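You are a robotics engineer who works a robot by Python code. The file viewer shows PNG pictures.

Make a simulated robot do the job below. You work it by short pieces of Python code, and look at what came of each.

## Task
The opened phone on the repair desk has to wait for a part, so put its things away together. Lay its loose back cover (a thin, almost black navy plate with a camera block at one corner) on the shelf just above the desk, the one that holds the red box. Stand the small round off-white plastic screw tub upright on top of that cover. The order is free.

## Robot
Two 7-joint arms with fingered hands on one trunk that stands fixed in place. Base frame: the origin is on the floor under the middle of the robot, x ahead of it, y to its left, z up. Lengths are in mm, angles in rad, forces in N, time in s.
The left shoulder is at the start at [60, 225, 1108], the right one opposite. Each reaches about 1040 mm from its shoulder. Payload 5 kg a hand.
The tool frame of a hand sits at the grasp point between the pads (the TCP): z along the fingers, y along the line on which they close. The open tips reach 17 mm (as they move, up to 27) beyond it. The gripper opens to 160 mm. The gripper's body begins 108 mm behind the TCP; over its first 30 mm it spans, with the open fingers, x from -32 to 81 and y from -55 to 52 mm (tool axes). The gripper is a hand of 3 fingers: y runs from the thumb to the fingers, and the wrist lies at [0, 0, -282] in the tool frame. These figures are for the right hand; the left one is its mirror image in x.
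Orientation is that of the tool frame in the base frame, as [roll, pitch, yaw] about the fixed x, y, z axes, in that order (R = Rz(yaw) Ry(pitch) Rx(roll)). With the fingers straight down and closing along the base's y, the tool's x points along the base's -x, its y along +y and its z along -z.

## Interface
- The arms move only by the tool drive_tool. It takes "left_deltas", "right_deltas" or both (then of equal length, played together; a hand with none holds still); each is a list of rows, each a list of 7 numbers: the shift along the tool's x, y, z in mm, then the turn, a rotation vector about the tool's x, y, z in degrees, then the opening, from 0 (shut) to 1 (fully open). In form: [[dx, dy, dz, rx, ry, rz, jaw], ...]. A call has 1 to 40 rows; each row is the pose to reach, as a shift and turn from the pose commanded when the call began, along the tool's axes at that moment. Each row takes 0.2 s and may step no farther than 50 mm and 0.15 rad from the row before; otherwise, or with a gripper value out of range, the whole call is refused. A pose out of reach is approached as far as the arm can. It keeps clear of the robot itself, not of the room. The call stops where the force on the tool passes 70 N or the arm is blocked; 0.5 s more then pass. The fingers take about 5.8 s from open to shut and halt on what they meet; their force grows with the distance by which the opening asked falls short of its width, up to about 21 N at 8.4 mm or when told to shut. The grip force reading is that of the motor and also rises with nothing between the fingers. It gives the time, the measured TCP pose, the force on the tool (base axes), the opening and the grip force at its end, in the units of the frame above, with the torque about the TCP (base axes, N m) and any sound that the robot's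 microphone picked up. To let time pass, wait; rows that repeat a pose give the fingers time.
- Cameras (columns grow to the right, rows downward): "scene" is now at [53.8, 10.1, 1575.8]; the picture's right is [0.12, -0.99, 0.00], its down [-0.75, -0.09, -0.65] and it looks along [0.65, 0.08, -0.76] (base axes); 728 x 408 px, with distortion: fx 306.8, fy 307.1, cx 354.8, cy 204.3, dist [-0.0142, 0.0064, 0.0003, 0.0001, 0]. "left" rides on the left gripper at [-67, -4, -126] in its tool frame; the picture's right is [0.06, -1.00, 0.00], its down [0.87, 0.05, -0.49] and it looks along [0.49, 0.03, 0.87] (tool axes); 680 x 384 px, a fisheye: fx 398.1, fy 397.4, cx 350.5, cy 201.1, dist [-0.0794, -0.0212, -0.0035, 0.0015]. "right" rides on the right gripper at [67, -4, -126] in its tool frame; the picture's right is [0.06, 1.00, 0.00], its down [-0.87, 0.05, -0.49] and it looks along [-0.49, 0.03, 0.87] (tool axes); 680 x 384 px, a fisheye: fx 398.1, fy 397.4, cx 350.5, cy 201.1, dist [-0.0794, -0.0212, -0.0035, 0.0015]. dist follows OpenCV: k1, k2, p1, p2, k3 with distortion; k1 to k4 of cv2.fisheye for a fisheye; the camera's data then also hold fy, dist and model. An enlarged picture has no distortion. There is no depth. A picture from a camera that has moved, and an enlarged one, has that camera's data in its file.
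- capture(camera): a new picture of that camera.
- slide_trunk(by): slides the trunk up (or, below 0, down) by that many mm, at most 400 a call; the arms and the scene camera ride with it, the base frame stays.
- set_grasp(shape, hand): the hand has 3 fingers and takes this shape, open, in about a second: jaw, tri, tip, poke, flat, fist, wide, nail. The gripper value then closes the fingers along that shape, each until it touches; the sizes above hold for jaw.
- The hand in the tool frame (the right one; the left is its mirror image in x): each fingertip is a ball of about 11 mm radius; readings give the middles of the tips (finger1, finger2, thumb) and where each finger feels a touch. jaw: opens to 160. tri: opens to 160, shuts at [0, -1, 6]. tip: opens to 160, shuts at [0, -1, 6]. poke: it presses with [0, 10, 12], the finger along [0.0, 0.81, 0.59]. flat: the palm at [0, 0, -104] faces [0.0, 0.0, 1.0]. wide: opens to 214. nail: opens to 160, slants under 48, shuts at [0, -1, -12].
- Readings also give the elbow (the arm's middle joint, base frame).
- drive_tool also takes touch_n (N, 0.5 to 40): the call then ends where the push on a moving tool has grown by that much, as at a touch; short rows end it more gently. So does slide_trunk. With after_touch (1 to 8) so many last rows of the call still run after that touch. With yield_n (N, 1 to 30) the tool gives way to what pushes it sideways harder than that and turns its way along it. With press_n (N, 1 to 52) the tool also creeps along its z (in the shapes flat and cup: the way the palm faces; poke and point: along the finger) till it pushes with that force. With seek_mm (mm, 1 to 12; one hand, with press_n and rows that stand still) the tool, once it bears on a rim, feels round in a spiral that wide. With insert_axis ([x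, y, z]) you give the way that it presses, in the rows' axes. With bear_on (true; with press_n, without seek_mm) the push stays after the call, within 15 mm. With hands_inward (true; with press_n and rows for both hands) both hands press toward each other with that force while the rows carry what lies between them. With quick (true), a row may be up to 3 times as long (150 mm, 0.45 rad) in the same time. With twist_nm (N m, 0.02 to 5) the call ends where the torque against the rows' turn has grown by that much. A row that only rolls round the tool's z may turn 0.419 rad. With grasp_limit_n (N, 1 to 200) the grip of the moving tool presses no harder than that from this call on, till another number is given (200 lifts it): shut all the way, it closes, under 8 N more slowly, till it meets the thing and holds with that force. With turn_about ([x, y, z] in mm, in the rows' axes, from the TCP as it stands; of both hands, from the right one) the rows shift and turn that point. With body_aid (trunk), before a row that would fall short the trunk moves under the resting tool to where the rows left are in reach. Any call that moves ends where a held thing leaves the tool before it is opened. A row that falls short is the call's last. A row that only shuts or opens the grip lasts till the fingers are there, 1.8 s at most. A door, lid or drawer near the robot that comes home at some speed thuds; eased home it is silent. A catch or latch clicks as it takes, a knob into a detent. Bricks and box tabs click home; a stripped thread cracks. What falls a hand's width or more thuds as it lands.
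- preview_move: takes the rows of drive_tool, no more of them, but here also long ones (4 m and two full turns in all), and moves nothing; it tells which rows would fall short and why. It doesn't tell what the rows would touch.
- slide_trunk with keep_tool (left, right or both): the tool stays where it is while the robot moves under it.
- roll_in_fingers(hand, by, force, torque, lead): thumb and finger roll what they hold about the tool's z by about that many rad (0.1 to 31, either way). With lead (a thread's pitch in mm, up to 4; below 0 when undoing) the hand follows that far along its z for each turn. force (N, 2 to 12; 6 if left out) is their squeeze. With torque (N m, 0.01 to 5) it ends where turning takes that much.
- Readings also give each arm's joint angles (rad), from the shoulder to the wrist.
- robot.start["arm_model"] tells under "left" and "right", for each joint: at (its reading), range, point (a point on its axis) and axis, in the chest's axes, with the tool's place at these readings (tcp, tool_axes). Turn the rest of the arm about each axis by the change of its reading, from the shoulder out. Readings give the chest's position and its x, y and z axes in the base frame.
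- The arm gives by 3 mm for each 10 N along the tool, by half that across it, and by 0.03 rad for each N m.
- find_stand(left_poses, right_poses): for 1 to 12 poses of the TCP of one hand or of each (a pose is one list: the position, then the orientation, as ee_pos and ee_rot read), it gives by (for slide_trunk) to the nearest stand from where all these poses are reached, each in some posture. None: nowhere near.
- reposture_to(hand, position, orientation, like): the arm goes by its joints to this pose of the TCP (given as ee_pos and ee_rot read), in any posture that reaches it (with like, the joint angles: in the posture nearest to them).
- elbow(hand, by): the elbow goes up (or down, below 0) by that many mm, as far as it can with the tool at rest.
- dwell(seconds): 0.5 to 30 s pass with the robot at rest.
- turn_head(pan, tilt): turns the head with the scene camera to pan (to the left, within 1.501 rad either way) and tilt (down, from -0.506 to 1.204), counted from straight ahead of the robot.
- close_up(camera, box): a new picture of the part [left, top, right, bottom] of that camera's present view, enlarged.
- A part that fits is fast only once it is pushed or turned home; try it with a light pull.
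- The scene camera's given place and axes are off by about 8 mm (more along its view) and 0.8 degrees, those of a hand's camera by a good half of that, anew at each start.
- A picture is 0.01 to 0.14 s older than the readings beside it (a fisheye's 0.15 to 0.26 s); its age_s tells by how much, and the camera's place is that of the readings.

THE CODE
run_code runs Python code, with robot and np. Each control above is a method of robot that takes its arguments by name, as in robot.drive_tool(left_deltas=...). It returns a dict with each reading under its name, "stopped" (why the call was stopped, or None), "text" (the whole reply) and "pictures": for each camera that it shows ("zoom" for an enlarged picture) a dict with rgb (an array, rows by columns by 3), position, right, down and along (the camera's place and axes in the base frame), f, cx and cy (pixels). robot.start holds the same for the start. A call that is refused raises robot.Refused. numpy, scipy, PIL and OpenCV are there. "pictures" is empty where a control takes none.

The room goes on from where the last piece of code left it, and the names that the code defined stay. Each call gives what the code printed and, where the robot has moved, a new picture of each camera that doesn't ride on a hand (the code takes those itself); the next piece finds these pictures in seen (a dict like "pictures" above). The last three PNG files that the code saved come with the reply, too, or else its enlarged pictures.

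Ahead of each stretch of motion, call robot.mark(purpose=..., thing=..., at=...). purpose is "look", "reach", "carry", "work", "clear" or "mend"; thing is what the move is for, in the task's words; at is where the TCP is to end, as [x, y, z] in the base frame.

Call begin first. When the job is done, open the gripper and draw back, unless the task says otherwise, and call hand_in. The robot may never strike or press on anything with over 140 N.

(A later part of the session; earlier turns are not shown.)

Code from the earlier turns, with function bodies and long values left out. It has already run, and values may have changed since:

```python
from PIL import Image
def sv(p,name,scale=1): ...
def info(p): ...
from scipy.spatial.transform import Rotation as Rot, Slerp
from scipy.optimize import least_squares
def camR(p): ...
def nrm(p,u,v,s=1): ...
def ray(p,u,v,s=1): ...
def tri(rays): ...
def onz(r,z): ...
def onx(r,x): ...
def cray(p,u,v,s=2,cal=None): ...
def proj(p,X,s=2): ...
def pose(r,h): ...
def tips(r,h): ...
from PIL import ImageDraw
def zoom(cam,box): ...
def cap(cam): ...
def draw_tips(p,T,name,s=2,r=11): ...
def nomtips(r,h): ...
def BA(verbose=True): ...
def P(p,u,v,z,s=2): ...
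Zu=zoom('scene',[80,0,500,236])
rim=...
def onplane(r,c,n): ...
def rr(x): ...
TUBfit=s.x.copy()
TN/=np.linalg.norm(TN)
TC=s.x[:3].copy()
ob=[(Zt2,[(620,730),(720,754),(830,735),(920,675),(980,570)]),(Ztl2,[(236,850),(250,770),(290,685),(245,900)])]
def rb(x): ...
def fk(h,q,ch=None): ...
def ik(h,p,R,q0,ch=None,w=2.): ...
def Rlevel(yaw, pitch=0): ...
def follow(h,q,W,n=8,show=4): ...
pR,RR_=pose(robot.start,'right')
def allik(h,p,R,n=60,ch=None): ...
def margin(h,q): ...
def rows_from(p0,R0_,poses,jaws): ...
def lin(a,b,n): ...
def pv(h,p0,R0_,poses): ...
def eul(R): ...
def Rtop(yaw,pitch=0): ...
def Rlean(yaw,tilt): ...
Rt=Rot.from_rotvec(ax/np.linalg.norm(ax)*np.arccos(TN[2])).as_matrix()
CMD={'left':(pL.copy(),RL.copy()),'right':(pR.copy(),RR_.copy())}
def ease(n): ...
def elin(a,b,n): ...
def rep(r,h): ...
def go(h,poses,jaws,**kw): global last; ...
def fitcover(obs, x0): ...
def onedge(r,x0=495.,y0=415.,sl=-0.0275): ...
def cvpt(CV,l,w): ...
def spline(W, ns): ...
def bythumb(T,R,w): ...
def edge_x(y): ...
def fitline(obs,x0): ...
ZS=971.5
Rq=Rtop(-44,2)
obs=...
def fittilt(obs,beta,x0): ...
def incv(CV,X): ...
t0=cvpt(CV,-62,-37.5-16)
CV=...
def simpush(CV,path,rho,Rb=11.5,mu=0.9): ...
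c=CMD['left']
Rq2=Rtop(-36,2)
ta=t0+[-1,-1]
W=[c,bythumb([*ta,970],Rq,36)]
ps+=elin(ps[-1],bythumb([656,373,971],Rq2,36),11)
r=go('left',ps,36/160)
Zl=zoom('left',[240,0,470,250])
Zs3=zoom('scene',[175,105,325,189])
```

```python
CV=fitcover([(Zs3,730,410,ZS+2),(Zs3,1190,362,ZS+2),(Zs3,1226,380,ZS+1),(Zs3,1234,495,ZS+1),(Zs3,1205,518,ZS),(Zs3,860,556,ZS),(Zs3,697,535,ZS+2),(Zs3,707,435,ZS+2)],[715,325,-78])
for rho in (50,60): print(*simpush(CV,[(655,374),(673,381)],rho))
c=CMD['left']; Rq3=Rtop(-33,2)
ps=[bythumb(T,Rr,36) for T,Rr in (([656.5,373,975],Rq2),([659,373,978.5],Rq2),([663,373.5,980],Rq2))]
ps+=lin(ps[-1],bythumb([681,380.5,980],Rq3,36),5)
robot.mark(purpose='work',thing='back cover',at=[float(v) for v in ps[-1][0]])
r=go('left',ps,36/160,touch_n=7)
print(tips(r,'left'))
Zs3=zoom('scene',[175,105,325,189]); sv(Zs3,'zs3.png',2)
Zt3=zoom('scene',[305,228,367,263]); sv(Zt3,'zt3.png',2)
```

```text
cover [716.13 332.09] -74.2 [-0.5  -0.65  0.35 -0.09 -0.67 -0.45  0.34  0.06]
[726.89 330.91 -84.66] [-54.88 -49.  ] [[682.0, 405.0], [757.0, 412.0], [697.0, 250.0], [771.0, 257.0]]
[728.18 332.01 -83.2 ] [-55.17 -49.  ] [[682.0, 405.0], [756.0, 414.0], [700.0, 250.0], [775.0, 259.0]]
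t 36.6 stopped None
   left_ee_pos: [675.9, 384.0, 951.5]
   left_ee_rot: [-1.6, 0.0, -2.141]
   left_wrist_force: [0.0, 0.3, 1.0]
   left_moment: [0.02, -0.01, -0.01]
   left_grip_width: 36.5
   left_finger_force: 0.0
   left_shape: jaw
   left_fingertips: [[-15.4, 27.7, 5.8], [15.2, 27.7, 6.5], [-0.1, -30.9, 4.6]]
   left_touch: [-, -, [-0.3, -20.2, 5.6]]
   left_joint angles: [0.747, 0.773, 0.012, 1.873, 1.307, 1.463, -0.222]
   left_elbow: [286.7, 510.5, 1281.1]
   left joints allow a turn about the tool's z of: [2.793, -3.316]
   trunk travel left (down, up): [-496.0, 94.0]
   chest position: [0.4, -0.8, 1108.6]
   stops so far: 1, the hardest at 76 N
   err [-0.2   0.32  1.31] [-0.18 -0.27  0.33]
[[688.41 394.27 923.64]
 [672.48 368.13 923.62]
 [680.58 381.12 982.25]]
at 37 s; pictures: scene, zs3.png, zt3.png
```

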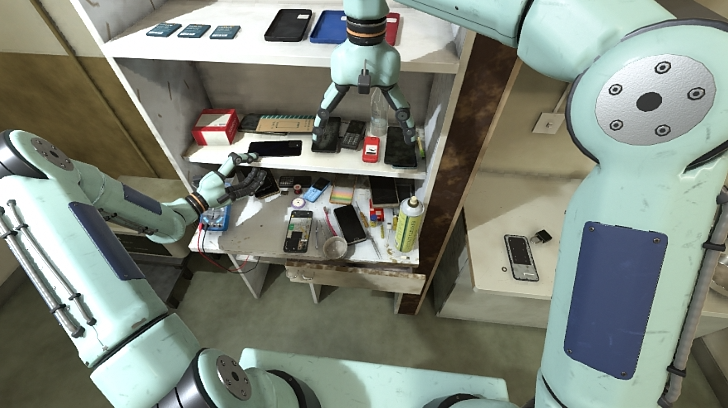

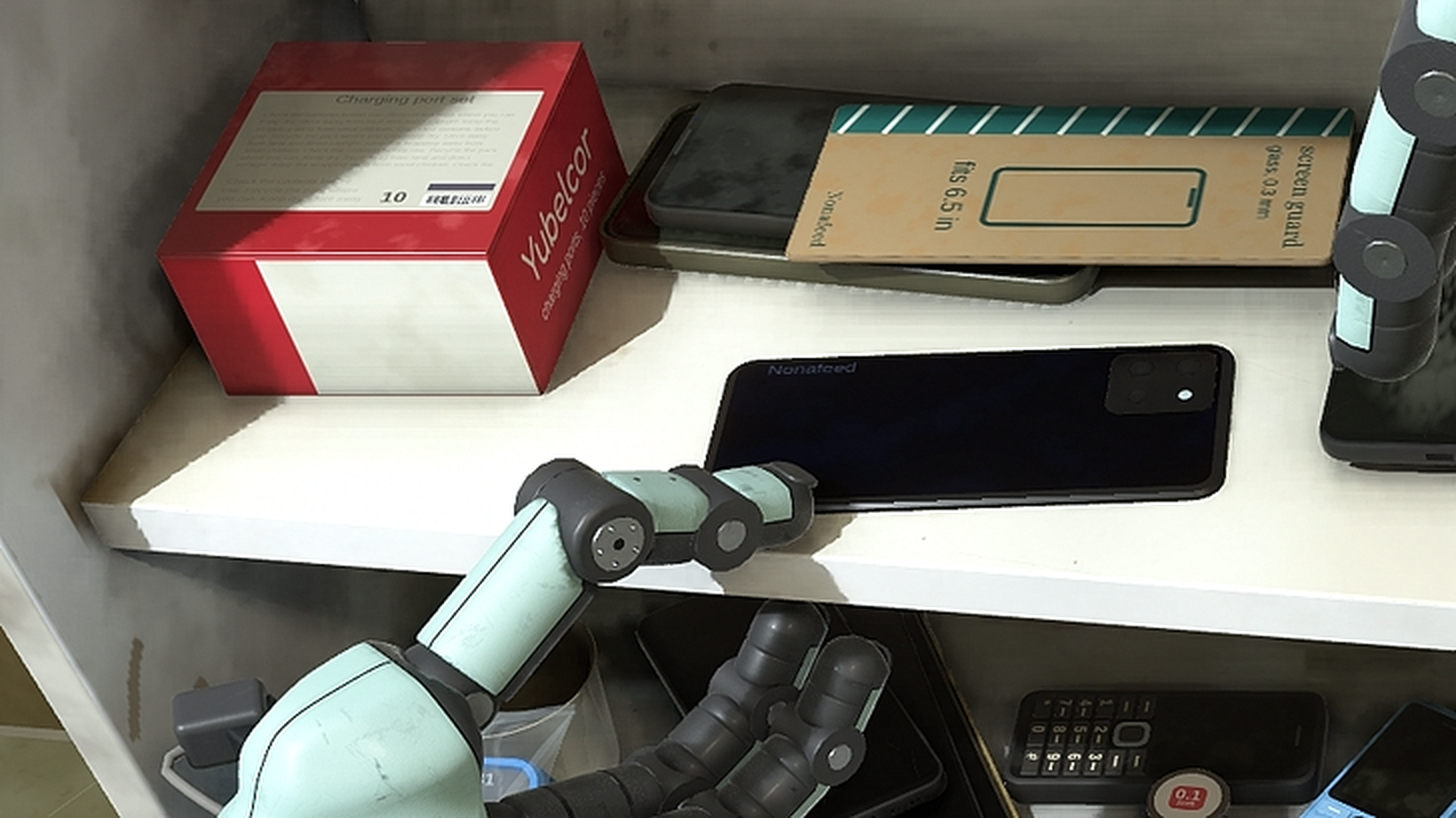

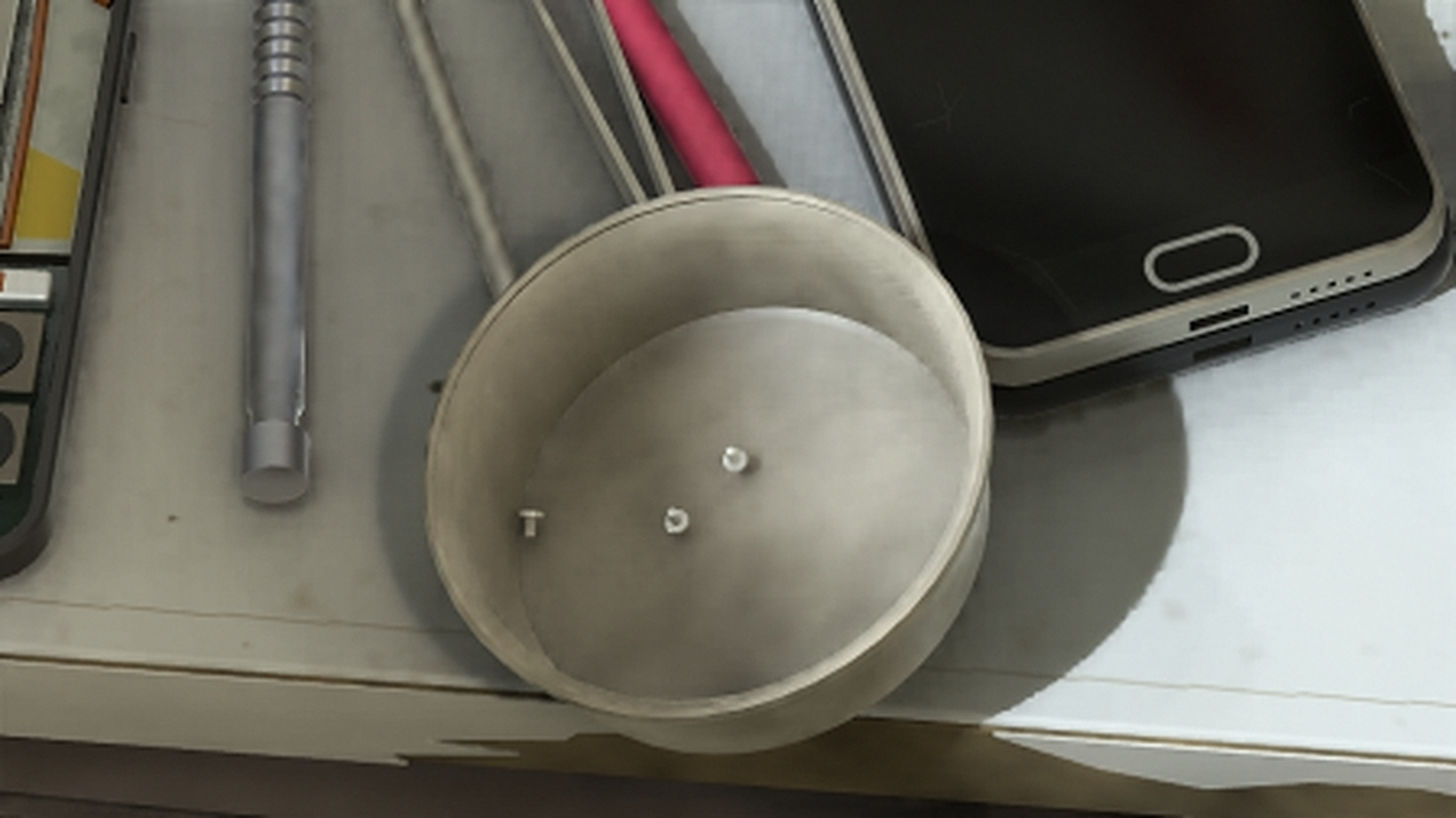

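```python
CV=fitcover([(Zs3,750,360,ZS+2),(Zs3,1200,344,ZS+2),(Zs3,1235,362,ZS+1),(Zs3,1226,478,ZS+1),(Zs3,1195,500,ZS),(Zs3,850,512,ZS),(Zs3,706,462,ZS+2),(Zs3,724,385,ZS+2)],[728,332,-80])
print([np.round(cvpt(CV,l,w)) for l in (-81,81) for w in (-37.5,37.5)])
L4=cap('left'); sv(L4,'l4.png',2)
Zw=zoom('scene',[90,165,260,260]); 
r_=last; pw=pose(r_,'left'); wl=pw[0]+pw[1]@[0,0,-282]
draw_tips(Zw,[wl],'zw.png',r=55)
Zw2=zoom('left',[570,220,680,380]); pw=pose(r_,'right'); draw_tips(Zw2,[pw[0]+pw[1]@[0,0,-282]],'zw2.png',r=55)
```

```text
cover [732.44 335.29] -80.4 [-0.44 -0.82 -0.07  0.26 -0.49 -0.75 -0.11  0.46]
[array([682., 409.]), array([756., 421.]), array([709., 249.]), array([783., 262.])]
at 37 s; pictures: l4.png, zw.png, zw2.png
```

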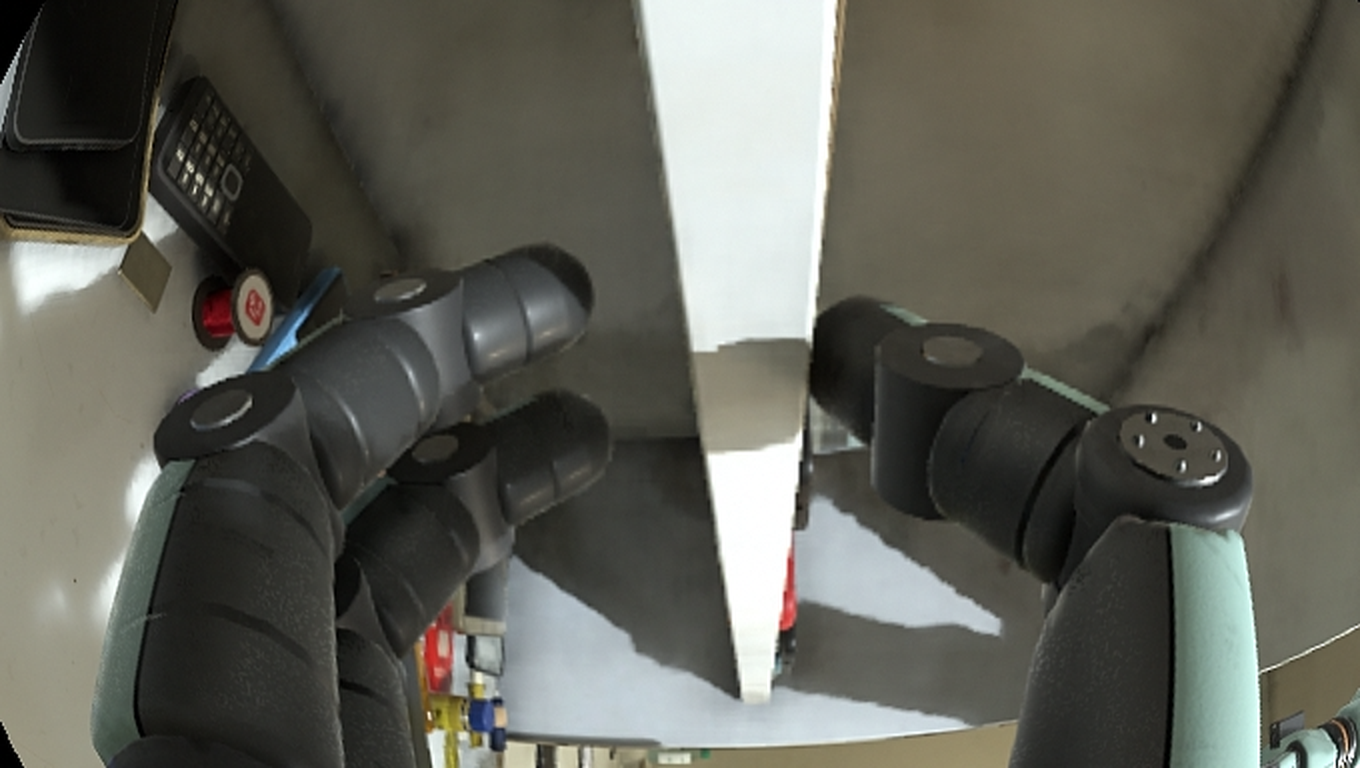

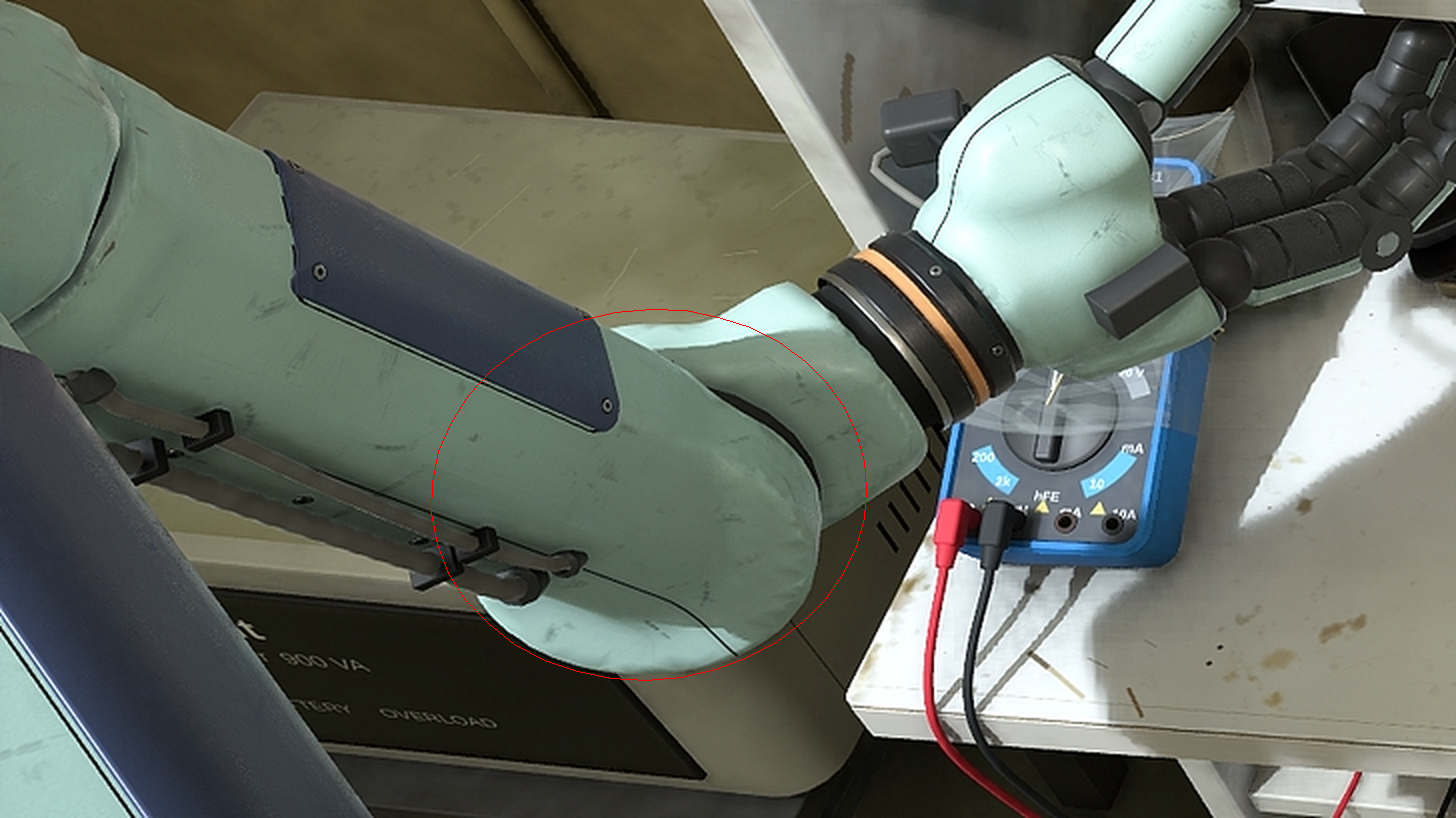

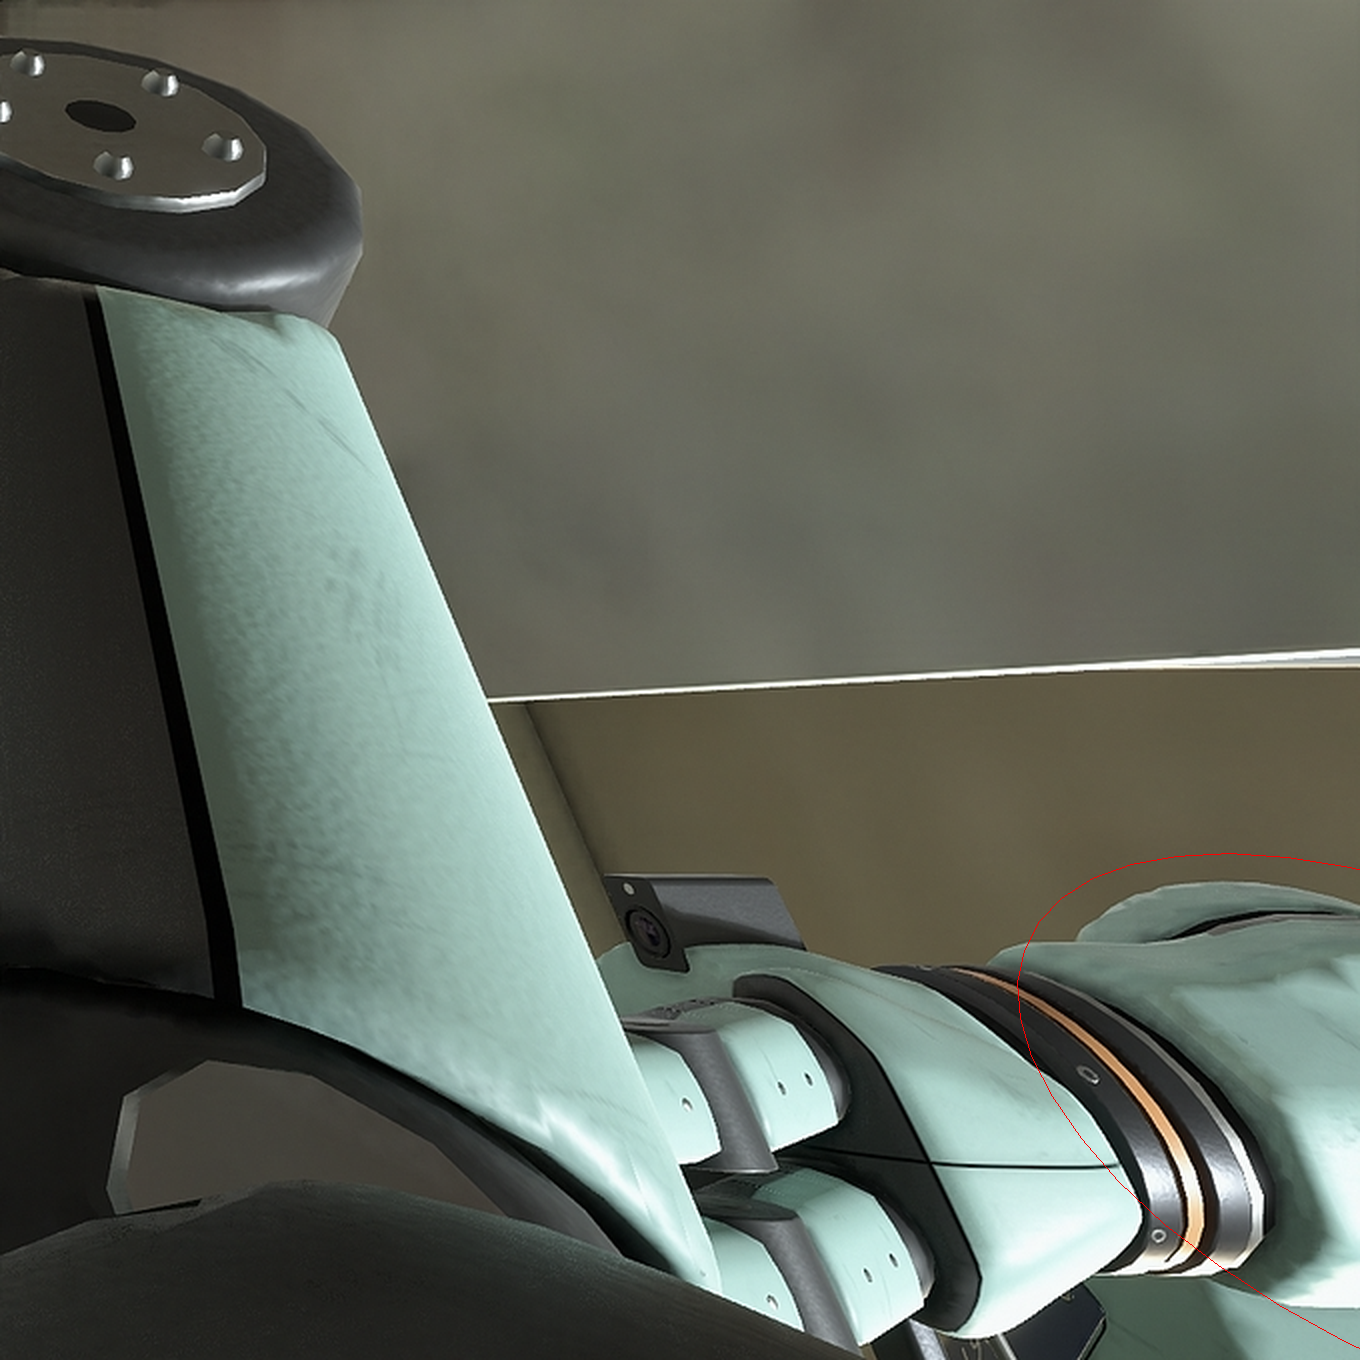

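```python
UE,e_=fitline([(Zw2,490,699),(Zw2,1350,648),(Zu,500,218),(Zu,200,203),(Zu,850,234),(Zu,1250,255)],[670,1265,0]); print(UE,e_)
HT=24.5; TB=TC-TN*HT; print('tub bottom',TB)
TGT=np.array([*cvpt(CV,-5,-0.5),ZS+3]); print('target',TGT)
def grip_rel(yaw,tilt,h=19):
    Rr=Rlean(yaw,tilt); return np.array([0,0,h])-Rr@np.array([0,-0.5+1.2,5.5]),Rr
for yaw,tilt in ((35,30),(25,30),(25,32),(20,31),(15,30),(15,31)):
    d,Rr=grip_rel(yaw,tilt); pg=TB+Rt@d; Rg=Rt@Rr; pp=TGT+d; wr=pp+Rr@[0,0,-282]
    print(yaw,tilt,'wrist',np.round(wr),'clear',round(np.hypot(UE[0]-wr[0],max(0,UE[1]-wr[2]-12))-55), 'tips',np.round(pg+np.array([[15,43,6],[-15,46,6],[0,-48,5]])@Rg.T).tolist())
    WR=[(pR,RR_),(pg+TN*60,Rg),(pg,Rg),(pg+[0,5,60],Rr),([590,260,1020],Rr),(pp+[0,0,15],Rr),(pp,Rr)]
    ps=[]
    for a,b in zip(WR[:-1],WR[1:]): ps+=lin(a,b,6)
    print('   ',pv('right',pR,RR_,ps), ik('right',pp,Rr,np.array([-0.59,1.32,0.49,0.7,-1.25,1.17,-1.45])))
```

```text
[ 618.36 1291.53   -0.01] [-0.87  0.87  0.35  0.49 -0.6  -0.25]
tub bottom [527.69 123.37 755.32]
target [731.12 340.14 974.5 ]
35 30 wrist [ 614.  257. 1242.] clear -18 tips [[492.0, 152.0, 758.0], [510.0, 171.0, 772.0], [553.0, 87.0, 784.0]]
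    every row is in reach (array([-0.61,  1.39,  0.49,  0.57, -1.24,  1.21, -1.54]), np.float64(0.019105970612395995))
25 30 wrist [ 601.  279. 1242.] clear -14 tips [[498.0, 157.0, 758.0], [518.0, 173.0, 773.0], [545.0, 83.0, 784.0]]
    every row is in reach (array([-0.67,  1.43,  0.43,  0.49, -1.28,  1.28, -1.38]), np.float64(0.028376663983255834))
25 32 wrist [ 593.  275. 1237.] clear -6 tips [[498.0, 157.0, 757.0], [518.0, 173.0, 773.0], [545.0, 83.0, 784.0]]
    every row is in reach (array([-0.65,  1.37,  0.42,  0.62, -1.3 ,  1.18, -1.27]), np.float64(0.004926369168481361))
20 31 wrist [ 592.  289. 1240.] clear -8 tips [[501.0, 160.0, 758.0], [522.0, 174.0, 773.0], [541.0, 81.0, 783.0]]
    every row is in reach (array([-0.69,  1.43,  0.39,  0.49, -1.31,  1.28, -1.27]), np.float64(0.022045938369802735))
15 30 wrist [ 592.  302. 1242.] clear -10 tips [[504.0, 162.0, 758.0], [526.0, 174.0, 774.0], [537.0, 80.0, 783.0]]
    right hand would fall short: row 30, 31, 32, 33, 34, 35, 36 (row 30: the arm is stretched; short by 6.0 mm and 0.0 rad; the last pose is in reach with the trunk moved by 50.0 mm; with body_aid the robot looks for a place from which the rows are in reach) (array([-0.76,  1.55,  0.38,  0.22, -1.33,  1.44, -1.36]), np.float64(1.7536034518184789))
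15 31 wrist [ 588.  301. 1240.] clear -5 tips [[504.0, 162.0, 758.0], [526.0, 174.0, 774.0], [537.0, 80.0, 783.0]]
    every row is in reach (array([-0.74,  1.5 ,  0.37,  0.35, -1.33,  1.37, -1.26]), np.float64(0.0858558336373579))
at 37 s; pictures: scene
```

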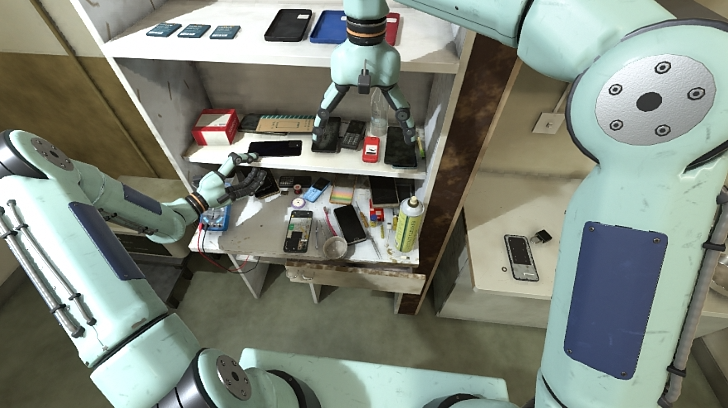

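```python
c=CMD['left']
ps=spline([c,(c[0]+[-8,2,5],c[1]),(c[0]+[-115,70,12],c[1])],[2,6])
robot.mark(purpose='clear',thing='back cover',at=[float(v) for v in ps[-1][0]])
r=go('left',ps,36/160)
robot.mark(purpose='reach',thing='screw tub',at=[522,124,777])
r=robot.set_grasp(shape='tip',hand='right'); last=r; rep(r,'right')
R1=cap('right'); sv(R1,'r1.png',2)
Zs3=zoom('scene',[175,40,455,197]); sv(Zs3,'zs3.png',2)
```

```text
rows 8 max step 29.7 0.0
t 38.7 stopped None
   left_ee_pos: [559.2, 453.8, 962.7]
   left_ee_rot: [-1.598, 0.007, -2.143]
   left_wrist_force: [-0.2, -0.1, -1.1]
   left_moment: [0.01, -0.05, 0.02]
   left_grip_width: 35.7
   left_finger_force: 0.2
   left_shape: jaw
   left_fingertips: [[-15.4, 27.7, 5.8], [15.2, 27.7, 6.5], [-0.1, -30.9, 4.6]]
   left_joint angles: [0.976, 0.663, -0.026, 1.97, 1.009, 1.651, -0.284]
   left_elbow: [215.4, 543.2, 1303.2]
   left joints allow a turn about the tool's z of: [4.887, -3.84]
   trunk travel left (down, up): [-496.0, 94.0]
   chest position: [0.5, -0.6, 1108.6]
   stops so far: 1, the hardest at 76 N
   err [-1.9   0.12  0.51] [ 0.1  -0.59  0.21]
t 39.6 stopped None
   right_ee_pos: [528.2, 49.5, 1205.7]
   right_ee_rot: [-3.14, -0.001, 3.141]
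   right_wrist_force: [0.0, 0.1, 0.0]
   right_moment: [0.01, -0.05, 0.02]
   right_grip_width: 159.8
   right_finger_force: 0.0
   right_shape: tip
   right_fingertips: [[14.6, 90.0, 6.4], [-15.5, 90.0, 5.2], [-0.1, -92.8, 4.3]]
   right_joint angles: [-0.564, 0.602, 0.22, 1.227, -0.995, 1.918, -1.384]
   right_elbow: [274.7, -196.6, 1449.9]
   trunk travel left (down, up): [-496.0, 94.0]
   chest position: [0.5, -0.6, 1108.6]
   stops so far: 1, the hardest at 76 N
at 40 s; pictures: scene, r1.png, zs3.png
```

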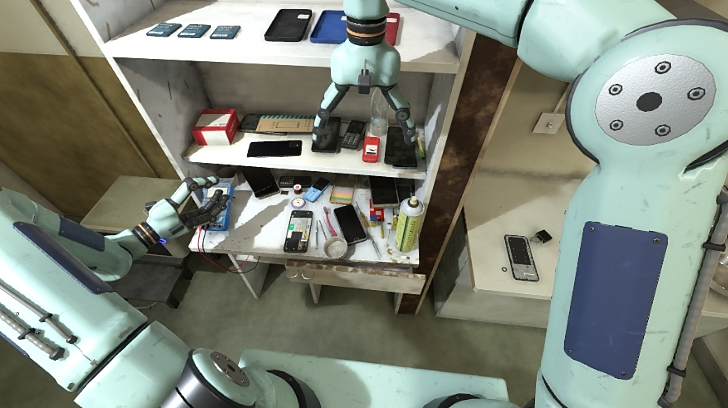

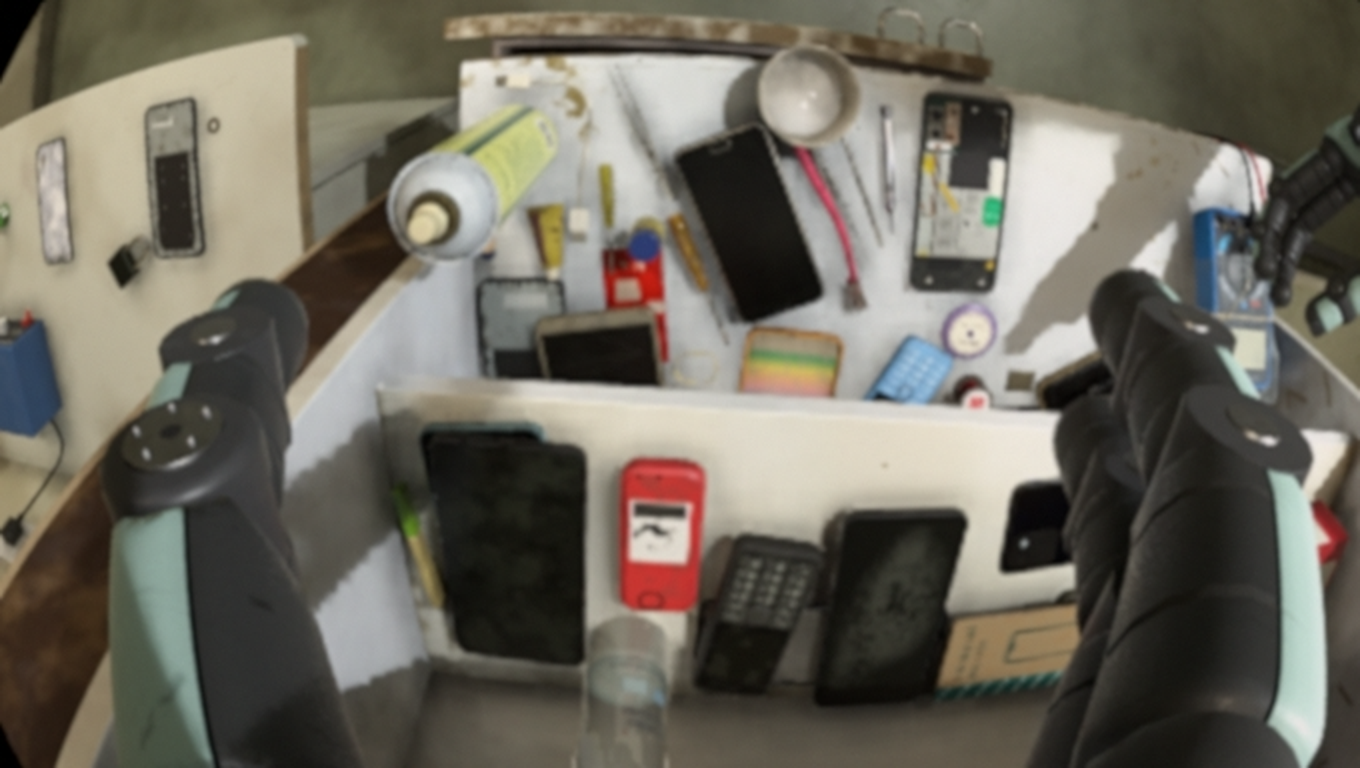

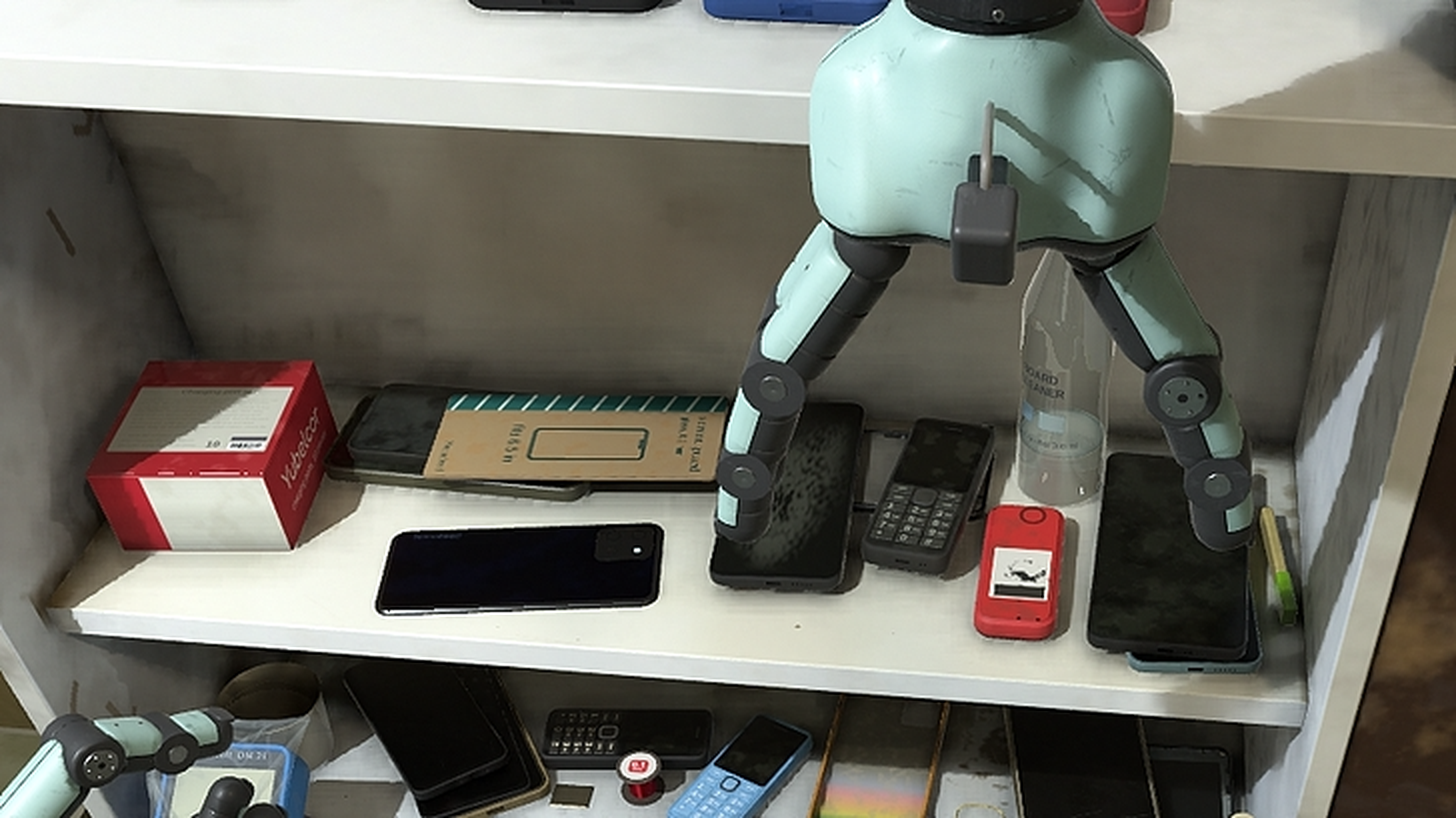

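```python
CMD['right']=pose(last,'right')
YAW,TILT=28,39
d,Rr=grip_rel(YAW,TILT,17); pg=TB+Rt@d; Rg=Rt@Rr
pre=(pg+TN*45,Rg)
ps=elin(CMD['right'],pre,14)
print(pv('right',*CMD['right'],ps+[(pg,Rg),(pg+[0,5,60],Rr),(np.array([590,260,1015]),Rr),(TGT+d,Rr)]))
robot.mark(purpose='reach',thing='screw tub',at=[float(v) for v in pg])
r=go('right',ps,list(np.maximum(np.linspace(160,90,15)[1:],100)/160))
print(tips(r,'right'))
R2=cap('right'); sv(R2,'r2.png',2)
Zt4=zoom('scene',[280,205,400,272]); sv(Zt4,'zt4.png',2)
```

```text
every row is in reach
t 42.9 stopped None
   right_ee_pos: [518.6, 132.9, 820.1]
   right_ee_rot: [-2.893, 0.692, -2.493]
   right_wrist_force: [0.2, -0.8, -0.4]
   right_moment: [-0.02, 0.01, 0.01]
   right_grip_width: 98.7
   right_finger_force: 0.2
   right_shape: tip
   right_fingertips: [[14.5, 60.0, 5.4], [-14.7, 59.5, 5.6], [0.2, -61.0, 5.0]]
   right_joint angles: [-0.808, 1.023, -0.058, 2.173, -2.525, 0.815, 0.646]
   right_elbow: [311.5, -40.5, 1363.9]
   right joints allow a turn about the tool's z of: [3.316, -4.363]
   trunk travel left (down, up): [-496.0, 94.0]
   chest position: [0.2, 0.4, 1106.5]
   stops so far: 1, the hardest at 76 N
   err [ 0.95  1.38 -0.32] [ 0.1  -0.11  0.12]
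[[485.54 179.15 795.45]
 [503.82 192.33 814.03]
 [549.77  80.79 827.8 ]]
at 43 s; pictures: scene, r2.png, zt4.png
```

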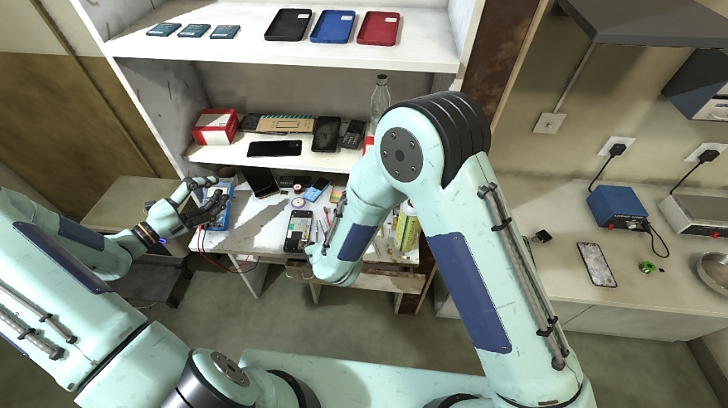

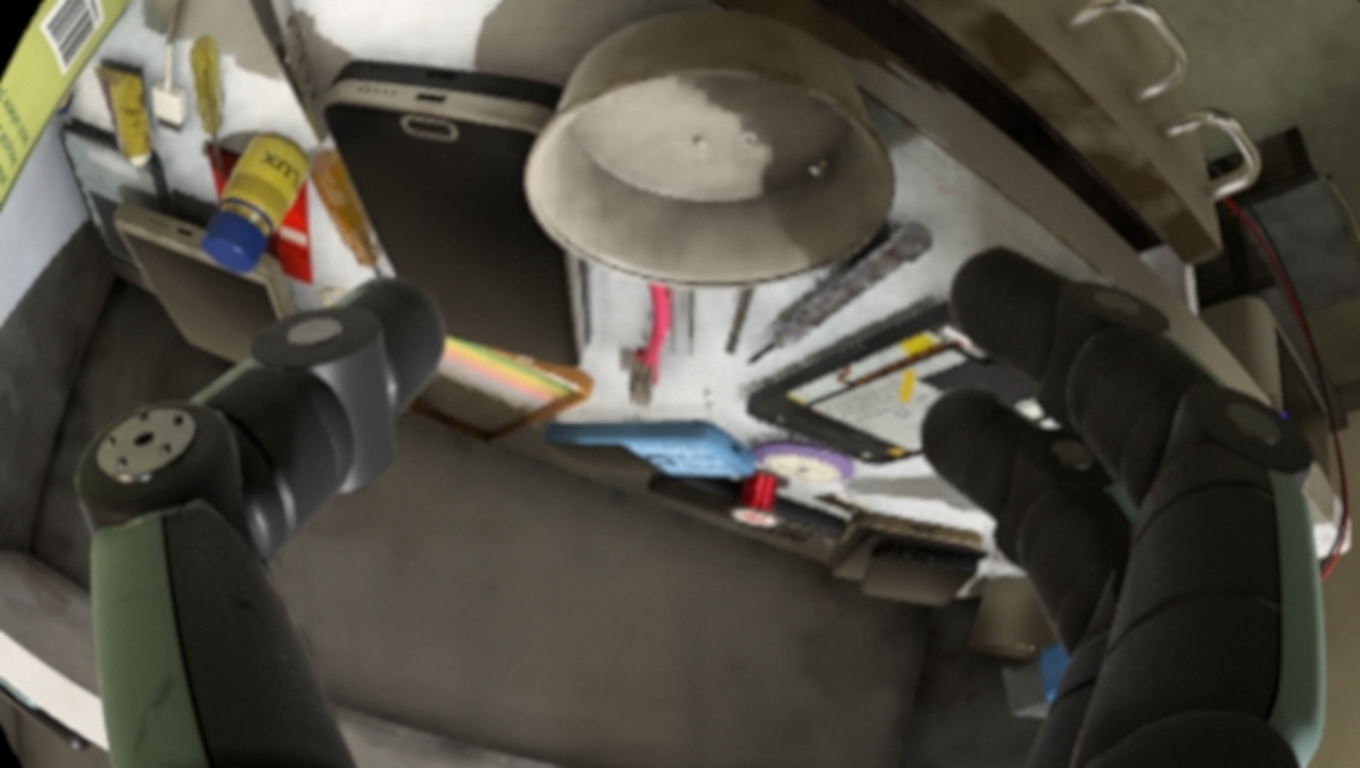

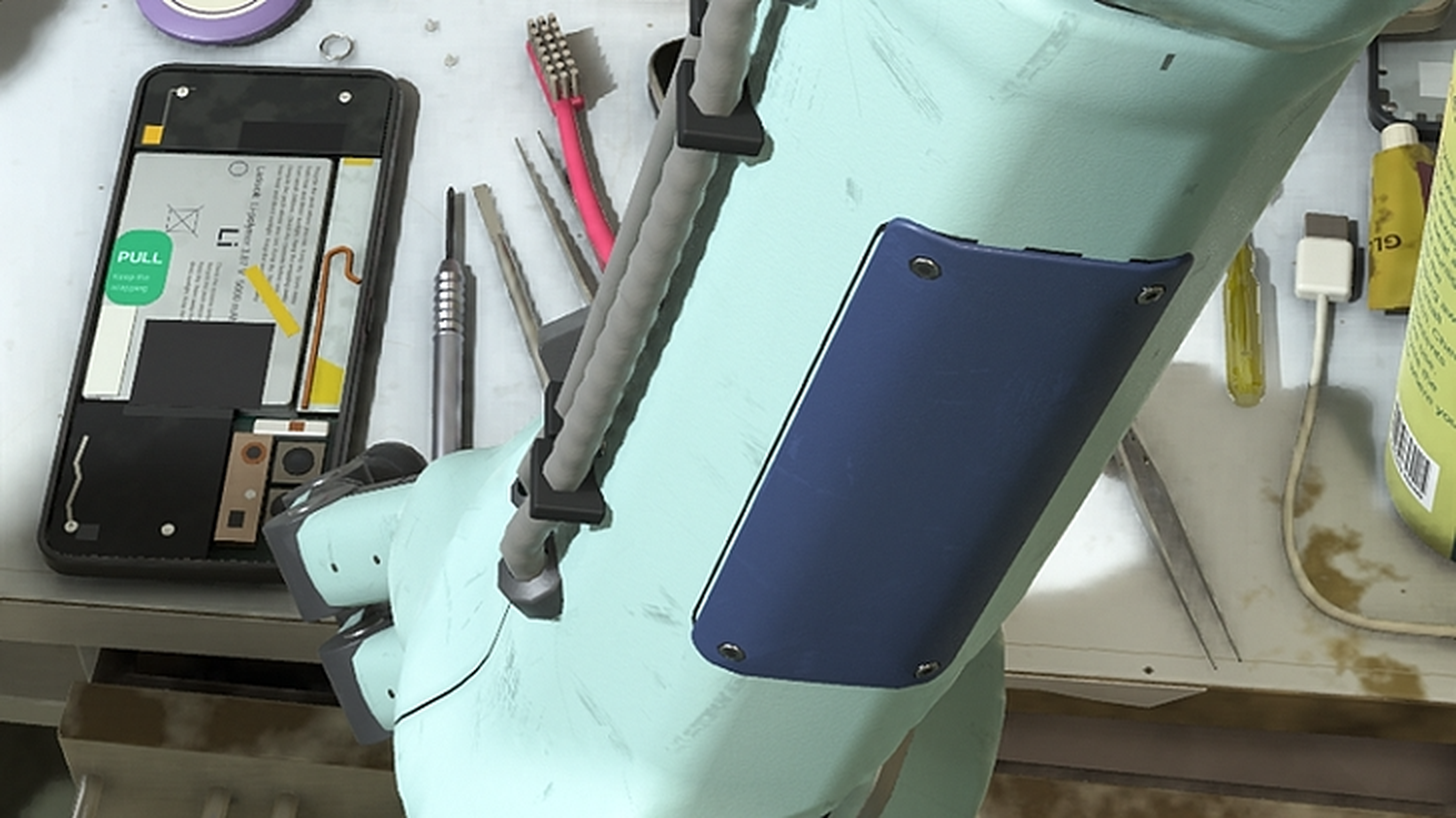

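```python
Zr=zoom('right',[240,0,470,170])
def circ(c,n,r,N=60):
    a=np.cross(n,[0,1,0]);a/=np.linalg.norm(a);b=np.cross(n,a)
    return np.array([c+r*(a*np.cos(k)+b*np.sin(k)) for k in np.linspace(0,2*np.pi,N)])
def overlay(p,curves,name,s=2):
    im=Image.fromarray(p['rgb']); im=im.resize((im.width*s,im.height*s),Image.LANCZOS); d=ImageDraw.Draw(im)
    for C in curves: d.line([tuple(x) for x in proj(p,np.array(C,float),s)],fill='red',width=1)
    im.save(name)
overlay(Zr,[circ(TC,TN,38.3),circ(TB,TN,32.5),[[edge_x(y),y,749.5] for y in (80,150,220)]],'zr.png')
```

```text
at 43 s; pictures: zr.png
```

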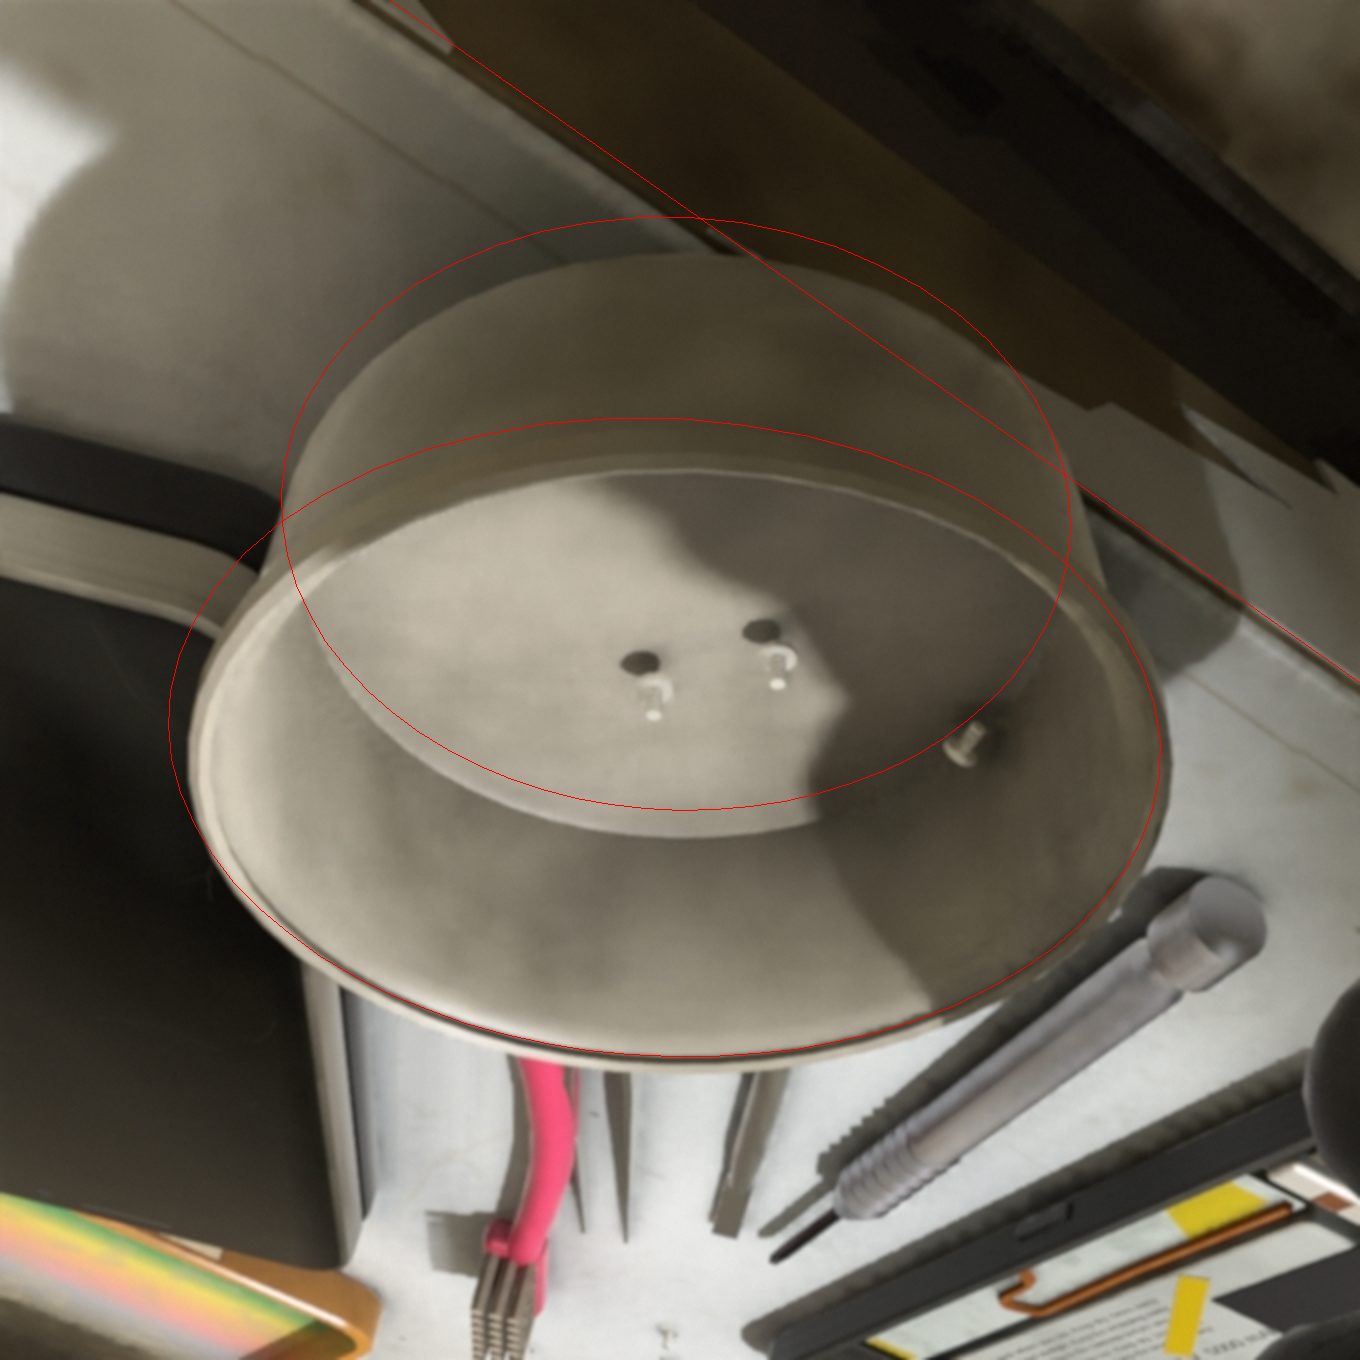

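```python
rim.append((Zr,[(190,770),(250,905),(400,1020),(680,1073),(940,1023),(1120,895),(1170,760),(1100,620),(900,495),(680,463),(450,497),(270,610)]))
s=least_squares(rr,TUBfit); print(s.x,s.x[4:]*57.3,np.array(rr(s.x)))
TC=s.x[:3]+[0,0,0.3]; TN=np.array([s.x[4],s.x[5],1]);TN/=np.linalg.norm(TN)
ob.append((Zr,[(700,254),(500,285),(350,385),(900,293),(1030,400)]))
s2=least_squares(rb,[25,35]); print('h,r',s2.x,np.array(rb(s2.x)))
HT=s2.x[0]; TB=TC-TN*HT; print(TB)
ax=np.cross([0,0,1],TN); Rt=Rot.from_rotvec(ax/np.linalg.norm(ax)*np.arccos(TN[2])).as_matrix()
THB=np.array([0,-47.5,5.]); FG=np.array([14.6,46.3,5.6]); MID=(THB+FG)/2
def pinch_rel(az,tilt,h):
    u=(FG-THB)/np.linalg.norm(FG-THB); zt=np.array([0,0,1.])-u*u[2]; zt/=np.linalg.norm(zt)
    M=np.array([np.cross(u,zt),u,zt]).T
    Rr=Rlean(az-90,tilt)@M.T; return np.array([0,0,h])-Rr@MID,Rr
HP=HT-5.3
d,Rr=pinch_rel(117,45,HP); pg=TB+Rt@d; Rg=Rt@Rr
print(pg,Rot.from_matrix(Rg@CMD['right'][1].T).as_rotvec(degrees=True))
for w in (90,72):
    T=np.array([[14.6,w/2+10.3,5.6],[-14.7,w/2+10.3,5.6],[0,-w/2-11.5,5]]); X=pg+T@Rg.T
    print(w,X,'nail z',(pg+(T+[6.5,0,11.5])@Rg.T)[:,2],'h',(X-TB)@TN)
print('camera',pg+Rg@[81,0,-108],'wrist',pg+Rg@[0,0,-282])
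d2,Rpl=pinch_rel(120,45,HP); pp=TGT+d2; print('place',pp,'wrist',pp+Rpl@[0,0,-282],'cam',pp+Rpl@[81,0,-108])
print(pv('right',*CMD['right'],lin(CMD['right'],(pg,Rg),4)+[(pg+[0,5,60],Rpl),(np.array([590,260,1020]),Rpl),(pp,Rpl)]))
```

```text
[524.65 127.74 781.05  38.01  -0.11   0.17] [-6.59  9.97] [-0.52 -0.29  0.06 -0.58 -0.53 -0.39 -0.05  0.81  1.29  1.41  1.38  1.04  0.75 -0.86  0.87 -0.1  -0.76  0.14  0.9   0.09 -0.82  1.4   0.22 -0.33  0.11 -0.92
  1.45 -1.27 -0.92  0.86  0.74  0.02  0.19  0.65 -0.14 -0.48 -1.26 -1.72 -2.42]
h,r [21.56 34.16] [-0.57  0.26  1.17  1.27  0.11 -0.09 -0.06  0.45 -0.22 -0.29 -0.85 -1.71  0.56 -0.02]
[527.07 124.07 760.24]
[525.75 128.51 785.03] [ 8.19 -3.66 -5.91]
90 [[501.03 176.67 765.74]
 [518.95 185.57 787.15]
 [549.46  77.01 786.57]] nail z [753.2  774.61 774.04] h [17.28 37.73 15.24]
72 [[504.24 168.3  766.53]
 [522.16 177.2  787.93]
 [546.24  85.38 785.79]] nail z [753.99 775.39 773.25] h [16.26 36.71 16.26]
camera [399.97  81.53 799.  ] wrist [326.69  70.01 976.02]
place [732.63 340.36 999.67] wrist [ 560.83  239.12 1199.07] cam [ 611.55  284.05 1019.5 ]
every row is in reach
at 43 s; pictures: scene
```

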